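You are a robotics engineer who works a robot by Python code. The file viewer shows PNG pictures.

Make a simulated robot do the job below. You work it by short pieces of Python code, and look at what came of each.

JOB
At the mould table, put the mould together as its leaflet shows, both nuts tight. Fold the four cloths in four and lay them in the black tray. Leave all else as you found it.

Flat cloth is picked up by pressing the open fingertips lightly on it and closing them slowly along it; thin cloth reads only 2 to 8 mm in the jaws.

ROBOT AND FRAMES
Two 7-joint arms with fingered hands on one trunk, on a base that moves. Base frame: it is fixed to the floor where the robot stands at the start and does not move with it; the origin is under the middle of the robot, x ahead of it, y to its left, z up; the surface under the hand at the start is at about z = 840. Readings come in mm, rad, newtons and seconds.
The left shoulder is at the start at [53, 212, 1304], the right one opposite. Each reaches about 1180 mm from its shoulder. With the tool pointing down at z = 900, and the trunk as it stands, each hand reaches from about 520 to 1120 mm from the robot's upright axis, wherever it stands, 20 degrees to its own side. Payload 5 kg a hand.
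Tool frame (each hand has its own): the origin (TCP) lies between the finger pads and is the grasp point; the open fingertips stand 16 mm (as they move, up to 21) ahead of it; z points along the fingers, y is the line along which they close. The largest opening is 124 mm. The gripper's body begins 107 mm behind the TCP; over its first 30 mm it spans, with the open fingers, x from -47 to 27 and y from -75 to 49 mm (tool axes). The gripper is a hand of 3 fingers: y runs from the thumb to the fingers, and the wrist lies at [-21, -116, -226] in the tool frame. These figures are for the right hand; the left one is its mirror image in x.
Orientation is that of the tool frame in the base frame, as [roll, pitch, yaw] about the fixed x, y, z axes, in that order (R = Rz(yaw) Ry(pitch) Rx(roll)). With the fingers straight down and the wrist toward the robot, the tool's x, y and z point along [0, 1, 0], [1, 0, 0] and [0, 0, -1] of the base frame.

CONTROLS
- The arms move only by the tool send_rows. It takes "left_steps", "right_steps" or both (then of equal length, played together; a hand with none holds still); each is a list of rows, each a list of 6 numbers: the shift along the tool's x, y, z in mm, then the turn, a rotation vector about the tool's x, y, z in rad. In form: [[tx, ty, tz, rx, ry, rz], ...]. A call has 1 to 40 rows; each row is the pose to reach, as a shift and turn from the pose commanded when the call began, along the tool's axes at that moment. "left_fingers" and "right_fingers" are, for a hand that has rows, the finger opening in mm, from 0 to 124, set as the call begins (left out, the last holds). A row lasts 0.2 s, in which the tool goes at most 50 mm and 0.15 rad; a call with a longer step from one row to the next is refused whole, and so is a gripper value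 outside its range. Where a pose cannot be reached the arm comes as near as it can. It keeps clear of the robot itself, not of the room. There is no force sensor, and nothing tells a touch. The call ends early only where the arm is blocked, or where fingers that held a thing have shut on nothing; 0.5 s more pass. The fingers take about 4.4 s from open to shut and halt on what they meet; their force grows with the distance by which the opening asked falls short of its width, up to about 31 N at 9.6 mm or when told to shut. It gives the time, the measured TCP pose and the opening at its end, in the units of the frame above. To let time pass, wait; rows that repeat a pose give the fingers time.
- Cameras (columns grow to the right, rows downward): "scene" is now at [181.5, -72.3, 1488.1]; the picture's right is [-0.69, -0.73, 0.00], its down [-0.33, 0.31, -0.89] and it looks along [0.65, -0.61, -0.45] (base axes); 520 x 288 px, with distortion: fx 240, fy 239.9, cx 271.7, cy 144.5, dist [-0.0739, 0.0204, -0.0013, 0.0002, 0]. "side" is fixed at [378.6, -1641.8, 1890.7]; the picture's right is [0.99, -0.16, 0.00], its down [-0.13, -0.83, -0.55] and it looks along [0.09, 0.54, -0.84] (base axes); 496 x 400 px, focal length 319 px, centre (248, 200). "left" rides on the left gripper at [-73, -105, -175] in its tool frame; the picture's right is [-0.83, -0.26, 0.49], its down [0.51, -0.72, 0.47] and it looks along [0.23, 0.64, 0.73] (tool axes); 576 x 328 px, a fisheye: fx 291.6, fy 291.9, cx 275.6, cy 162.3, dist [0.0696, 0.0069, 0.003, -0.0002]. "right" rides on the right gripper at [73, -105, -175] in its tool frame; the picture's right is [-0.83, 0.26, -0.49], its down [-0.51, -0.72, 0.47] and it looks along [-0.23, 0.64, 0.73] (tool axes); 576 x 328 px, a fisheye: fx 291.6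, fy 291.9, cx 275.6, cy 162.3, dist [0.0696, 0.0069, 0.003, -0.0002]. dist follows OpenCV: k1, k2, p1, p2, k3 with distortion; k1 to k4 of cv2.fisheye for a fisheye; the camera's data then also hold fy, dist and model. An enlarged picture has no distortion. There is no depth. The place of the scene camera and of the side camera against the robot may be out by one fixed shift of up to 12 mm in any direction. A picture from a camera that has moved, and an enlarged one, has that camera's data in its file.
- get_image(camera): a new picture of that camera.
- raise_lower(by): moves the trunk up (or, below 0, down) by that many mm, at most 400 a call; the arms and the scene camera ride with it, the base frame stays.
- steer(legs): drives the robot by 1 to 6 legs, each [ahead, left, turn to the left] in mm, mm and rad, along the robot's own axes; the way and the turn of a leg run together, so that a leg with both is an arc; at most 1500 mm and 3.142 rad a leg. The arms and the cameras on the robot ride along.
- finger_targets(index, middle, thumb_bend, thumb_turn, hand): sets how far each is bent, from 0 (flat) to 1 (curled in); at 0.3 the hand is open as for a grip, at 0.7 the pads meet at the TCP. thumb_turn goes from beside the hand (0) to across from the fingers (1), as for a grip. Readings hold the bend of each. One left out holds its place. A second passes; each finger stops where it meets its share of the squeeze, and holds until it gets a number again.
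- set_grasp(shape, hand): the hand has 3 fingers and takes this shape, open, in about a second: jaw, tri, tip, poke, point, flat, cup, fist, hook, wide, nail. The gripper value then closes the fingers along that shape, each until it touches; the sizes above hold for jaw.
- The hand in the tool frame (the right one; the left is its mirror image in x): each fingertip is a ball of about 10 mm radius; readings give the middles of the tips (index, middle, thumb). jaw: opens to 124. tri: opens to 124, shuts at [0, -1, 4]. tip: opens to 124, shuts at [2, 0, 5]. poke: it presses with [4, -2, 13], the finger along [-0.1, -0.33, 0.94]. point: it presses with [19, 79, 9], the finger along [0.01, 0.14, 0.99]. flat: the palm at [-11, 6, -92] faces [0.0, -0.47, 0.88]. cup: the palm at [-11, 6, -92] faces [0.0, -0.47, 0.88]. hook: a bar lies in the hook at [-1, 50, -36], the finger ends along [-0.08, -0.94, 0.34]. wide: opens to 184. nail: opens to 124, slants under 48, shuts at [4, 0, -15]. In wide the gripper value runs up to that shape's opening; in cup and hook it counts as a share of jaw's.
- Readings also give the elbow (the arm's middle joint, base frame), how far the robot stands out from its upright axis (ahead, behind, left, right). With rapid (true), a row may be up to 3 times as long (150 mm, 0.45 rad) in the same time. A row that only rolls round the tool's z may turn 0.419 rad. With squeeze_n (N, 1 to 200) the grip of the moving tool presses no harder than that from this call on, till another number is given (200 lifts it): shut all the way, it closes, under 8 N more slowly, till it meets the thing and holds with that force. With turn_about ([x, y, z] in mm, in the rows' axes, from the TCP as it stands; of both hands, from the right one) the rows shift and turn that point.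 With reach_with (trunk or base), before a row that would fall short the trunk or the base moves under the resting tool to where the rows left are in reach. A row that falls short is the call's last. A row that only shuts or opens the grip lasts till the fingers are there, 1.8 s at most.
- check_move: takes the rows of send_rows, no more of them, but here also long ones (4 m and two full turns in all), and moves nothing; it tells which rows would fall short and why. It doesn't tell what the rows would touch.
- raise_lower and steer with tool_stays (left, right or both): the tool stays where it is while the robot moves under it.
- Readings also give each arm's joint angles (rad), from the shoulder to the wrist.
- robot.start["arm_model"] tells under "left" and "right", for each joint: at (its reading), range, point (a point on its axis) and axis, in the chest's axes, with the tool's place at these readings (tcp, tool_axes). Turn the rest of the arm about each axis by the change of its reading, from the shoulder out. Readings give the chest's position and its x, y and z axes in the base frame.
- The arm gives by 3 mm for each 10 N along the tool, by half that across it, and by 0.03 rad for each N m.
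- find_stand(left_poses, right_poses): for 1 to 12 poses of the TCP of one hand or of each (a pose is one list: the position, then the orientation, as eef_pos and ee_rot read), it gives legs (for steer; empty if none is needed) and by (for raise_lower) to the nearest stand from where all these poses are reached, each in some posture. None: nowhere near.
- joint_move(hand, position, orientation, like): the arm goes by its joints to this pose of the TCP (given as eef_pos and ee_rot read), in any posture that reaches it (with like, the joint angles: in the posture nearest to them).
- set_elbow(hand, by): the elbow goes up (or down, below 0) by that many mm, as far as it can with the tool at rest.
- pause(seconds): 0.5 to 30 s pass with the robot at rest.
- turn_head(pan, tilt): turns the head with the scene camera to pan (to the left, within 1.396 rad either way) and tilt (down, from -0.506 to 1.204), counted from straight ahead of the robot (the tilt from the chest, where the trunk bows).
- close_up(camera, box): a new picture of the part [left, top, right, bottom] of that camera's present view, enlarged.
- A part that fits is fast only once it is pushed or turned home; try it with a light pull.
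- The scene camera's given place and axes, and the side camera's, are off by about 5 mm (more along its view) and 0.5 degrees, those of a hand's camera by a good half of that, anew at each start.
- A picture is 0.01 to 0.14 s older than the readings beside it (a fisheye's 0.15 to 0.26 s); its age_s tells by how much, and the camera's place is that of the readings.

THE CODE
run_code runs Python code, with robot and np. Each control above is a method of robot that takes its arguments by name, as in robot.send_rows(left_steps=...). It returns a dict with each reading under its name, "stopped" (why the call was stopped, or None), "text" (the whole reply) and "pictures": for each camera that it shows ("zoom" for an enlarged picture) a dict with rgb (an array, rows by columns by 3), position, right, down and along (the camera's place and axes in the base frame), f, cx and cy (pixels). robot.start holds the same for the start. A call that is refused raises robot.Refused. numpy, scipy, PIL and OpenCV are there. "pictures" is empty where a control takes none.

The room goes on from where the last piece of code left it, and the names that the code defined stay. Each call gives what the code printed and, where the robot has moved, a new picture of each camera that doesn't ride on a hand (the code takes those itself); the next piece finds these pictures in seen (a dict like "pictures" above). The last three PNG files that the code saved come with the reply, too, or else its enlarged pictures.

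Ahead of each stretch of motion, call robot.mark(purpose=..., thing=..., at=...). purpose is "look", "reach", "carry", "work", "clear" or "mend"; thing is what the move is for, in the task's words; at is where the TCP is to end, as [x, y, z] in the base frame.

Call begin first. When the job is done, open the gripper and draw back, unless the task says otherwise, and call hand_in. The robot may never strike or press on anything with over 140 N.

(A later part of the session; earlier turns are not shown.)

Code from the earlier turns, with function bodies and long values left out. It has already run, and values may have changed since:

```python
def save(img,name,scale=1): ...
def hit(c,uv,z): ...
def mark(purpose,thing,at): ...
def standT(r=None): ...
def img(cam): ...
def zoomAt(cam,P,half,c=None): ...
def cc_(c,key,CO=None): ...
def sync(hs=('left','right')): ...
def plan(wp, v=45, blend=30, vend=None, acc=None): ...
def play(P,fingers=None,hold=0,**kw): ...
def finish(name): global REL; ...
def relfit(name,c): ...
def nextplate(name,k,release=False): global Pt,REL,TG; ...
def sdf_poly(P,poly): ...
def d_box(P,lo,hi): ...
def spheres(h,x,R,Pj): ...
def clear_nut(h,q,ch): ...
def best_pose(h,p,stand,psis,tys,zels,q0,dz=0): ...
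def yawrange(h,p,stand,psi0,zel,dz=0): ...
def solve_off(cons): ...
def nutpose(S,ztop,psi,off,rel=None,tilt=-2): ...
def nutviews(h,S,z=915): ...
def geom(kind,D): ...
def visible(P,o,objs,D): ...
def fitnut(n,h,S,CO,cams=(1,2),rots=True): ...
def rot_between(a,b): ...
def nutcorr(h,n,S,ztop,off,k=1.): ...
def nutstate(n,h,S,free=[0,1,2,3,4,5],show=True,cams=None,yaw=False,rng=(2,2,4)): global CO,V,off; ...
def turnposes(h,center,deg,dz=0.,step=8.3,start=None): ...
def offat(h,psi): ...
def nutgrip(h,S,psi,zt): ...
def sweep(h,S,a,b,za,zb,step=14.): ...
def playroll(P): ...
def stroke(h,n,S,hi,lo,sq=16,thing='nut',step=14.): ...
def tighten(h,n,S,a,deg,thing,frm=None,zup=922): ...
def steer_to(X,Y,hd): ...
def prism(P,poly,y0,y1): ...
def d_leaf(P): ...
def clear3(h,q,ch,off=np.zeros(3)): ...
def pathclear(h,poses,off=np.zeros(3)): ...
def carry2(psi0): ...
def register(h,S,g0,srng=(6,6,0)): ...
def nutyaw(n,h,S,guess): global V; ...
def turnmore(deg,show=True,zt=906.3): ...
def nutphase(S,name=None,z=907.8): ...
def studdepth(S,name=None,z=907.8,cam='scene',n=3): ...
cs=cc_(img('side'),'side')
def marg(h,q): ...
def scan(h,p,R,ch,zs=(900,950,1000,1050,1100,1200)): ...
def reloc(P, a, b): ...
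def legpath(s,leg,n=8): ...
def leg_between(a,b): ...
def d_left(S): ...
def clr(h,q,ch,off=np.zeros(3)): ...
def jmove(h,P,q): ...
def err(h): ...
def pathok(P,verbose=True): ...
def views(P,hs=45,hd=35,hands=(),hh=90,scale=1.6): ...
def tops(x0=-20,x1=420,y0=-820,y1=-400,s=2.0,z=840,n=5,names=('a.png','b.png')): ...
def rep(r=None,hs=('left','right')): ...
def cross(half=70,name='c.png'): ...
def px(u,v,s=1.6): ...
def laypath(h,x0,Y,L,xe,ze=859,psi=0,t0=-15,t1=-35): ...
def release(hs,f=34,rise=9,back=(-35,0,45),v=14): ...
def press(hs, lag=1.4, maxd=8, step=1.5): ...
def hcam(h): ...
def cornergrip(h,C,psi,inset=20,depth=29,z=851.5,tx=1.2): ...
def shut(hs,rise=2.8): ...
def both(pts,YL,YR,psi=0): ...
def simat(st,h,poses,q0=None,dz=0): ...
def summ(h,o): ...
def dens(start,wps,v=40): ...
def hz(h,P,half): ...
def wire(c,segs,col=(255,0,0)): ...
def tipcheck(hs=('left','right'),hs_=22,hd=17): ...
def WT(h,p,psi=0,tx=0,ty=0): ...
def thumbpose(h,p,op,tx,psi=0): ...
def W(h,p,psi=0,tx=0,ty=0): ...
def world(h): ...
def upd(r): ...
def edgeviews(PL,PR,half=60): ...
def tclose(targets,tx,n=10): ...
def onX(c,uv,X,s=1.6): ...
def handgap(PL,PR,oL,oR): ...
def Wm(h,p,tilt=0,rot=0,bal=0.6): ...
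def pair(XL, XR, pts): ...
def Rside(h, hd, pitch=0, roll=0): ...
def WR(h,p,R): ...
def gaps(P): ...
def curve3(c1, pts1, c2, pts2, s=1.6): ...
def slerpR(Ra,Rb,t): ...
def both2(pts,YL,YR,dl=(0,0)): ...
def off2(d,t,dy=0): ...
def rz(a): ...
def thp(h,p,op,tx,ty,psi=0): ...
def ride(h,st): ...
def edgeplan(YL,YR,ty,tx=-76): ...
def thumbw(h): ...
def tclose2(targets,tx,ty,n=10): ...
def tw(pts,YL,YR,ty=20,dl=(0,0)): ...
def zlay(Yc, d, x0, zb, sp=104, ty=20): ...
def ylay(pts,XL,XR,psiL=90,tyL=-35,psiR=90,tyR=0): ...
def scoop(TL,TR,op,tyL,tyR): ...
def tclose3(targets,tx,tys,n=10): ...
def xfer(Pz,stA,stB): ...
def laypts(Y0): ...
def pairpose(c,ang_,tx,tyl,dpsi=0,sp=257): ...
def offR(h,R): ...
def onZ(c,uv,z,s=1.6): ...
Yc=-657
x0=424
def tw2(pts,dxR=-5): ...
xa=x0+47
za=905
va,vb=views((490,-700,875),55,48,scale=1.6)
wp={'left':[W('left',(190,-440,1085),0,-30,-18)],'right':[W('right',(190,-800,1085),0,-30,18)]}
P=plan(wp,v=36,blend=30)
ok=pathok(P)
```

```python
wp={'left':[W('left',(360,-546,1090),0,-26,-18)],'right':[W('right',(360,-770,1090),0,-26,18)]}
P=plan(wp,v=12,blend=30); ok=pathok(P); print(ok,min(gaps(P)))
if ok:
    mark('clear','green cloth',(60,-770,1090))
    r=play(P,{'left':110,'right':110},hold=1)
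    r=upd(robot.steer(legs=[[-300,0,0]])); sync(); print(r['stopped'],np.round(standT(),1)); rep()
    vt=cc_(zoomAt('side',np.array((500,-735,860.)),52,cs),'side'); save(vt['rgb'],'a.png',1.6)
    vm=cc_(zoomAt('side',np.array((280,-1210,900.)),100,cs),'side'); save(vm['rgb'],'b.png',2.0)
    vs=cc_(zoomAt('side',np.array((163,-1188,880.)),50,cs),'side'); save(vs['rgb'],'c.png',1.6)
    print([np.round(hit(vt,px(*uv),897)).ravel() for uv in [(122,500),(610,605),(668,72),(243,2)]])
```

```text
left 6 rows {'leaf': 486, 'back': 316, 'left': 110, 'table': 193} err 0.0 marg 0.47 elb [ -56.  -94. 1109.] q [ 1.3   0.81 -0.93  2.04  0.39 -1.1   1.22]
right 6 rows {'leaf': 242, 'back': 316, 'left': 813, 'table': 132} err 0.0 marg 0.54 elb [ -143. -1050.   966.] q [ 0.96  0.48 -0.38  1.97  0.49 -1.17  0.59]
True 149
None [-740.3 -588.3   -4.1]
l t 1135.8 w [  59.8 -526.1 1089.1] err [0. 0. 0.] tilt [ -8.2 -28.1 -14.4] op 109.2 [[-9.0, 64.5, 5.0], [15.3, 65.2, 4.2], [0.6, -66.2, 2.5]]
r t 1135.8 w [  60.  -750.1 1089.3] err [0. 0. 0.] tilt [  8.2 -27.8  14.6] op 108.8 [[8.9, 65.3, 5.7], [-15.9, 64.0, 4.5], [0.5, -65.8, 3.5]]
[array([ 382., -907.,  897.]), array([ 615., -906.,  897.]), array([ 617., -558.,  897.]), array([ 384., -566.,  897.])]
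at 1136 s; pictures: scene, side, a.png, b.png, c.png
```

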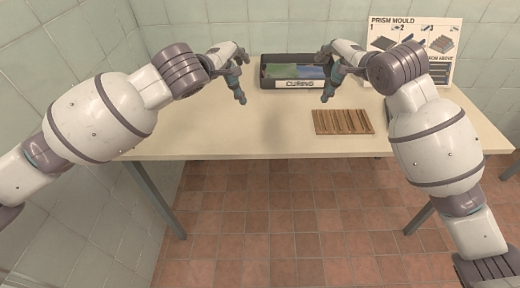

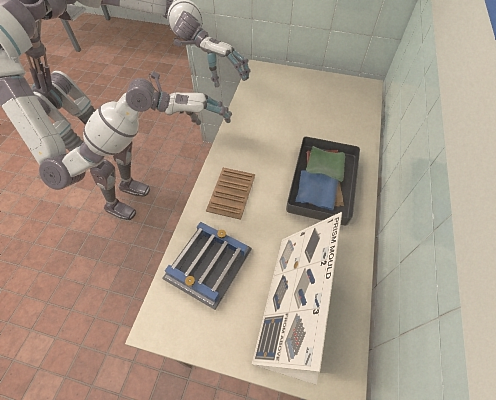

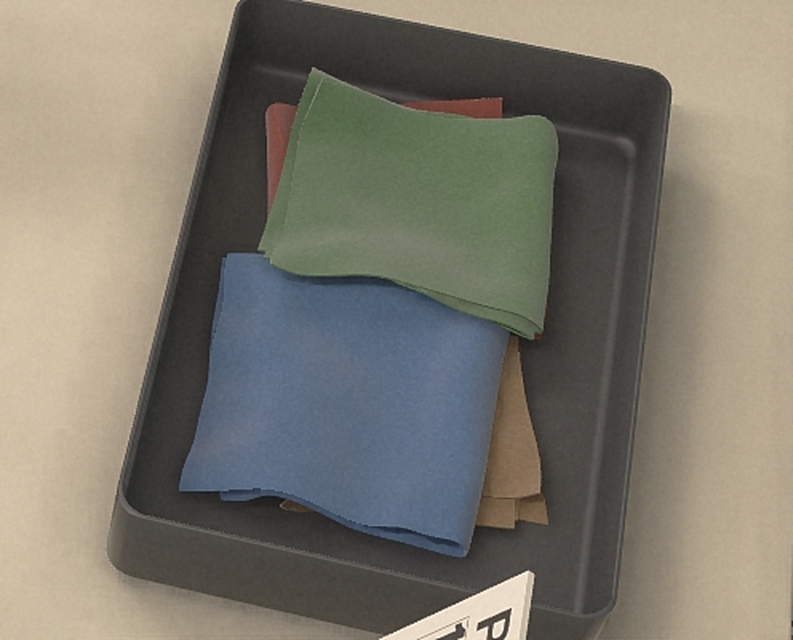

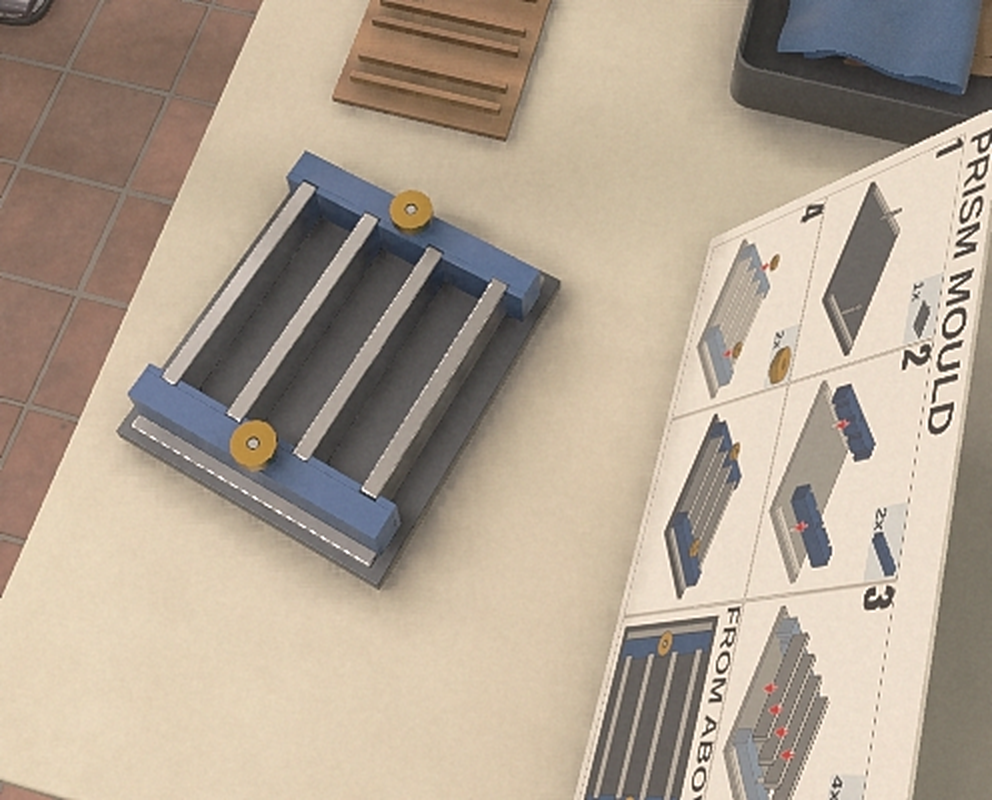

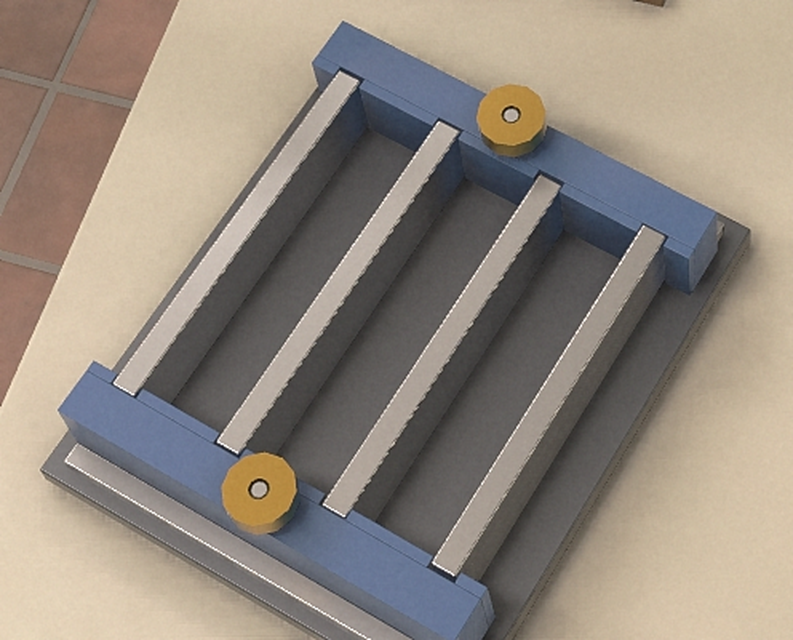

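Request:
hand_in()

```text
Handed in.
```

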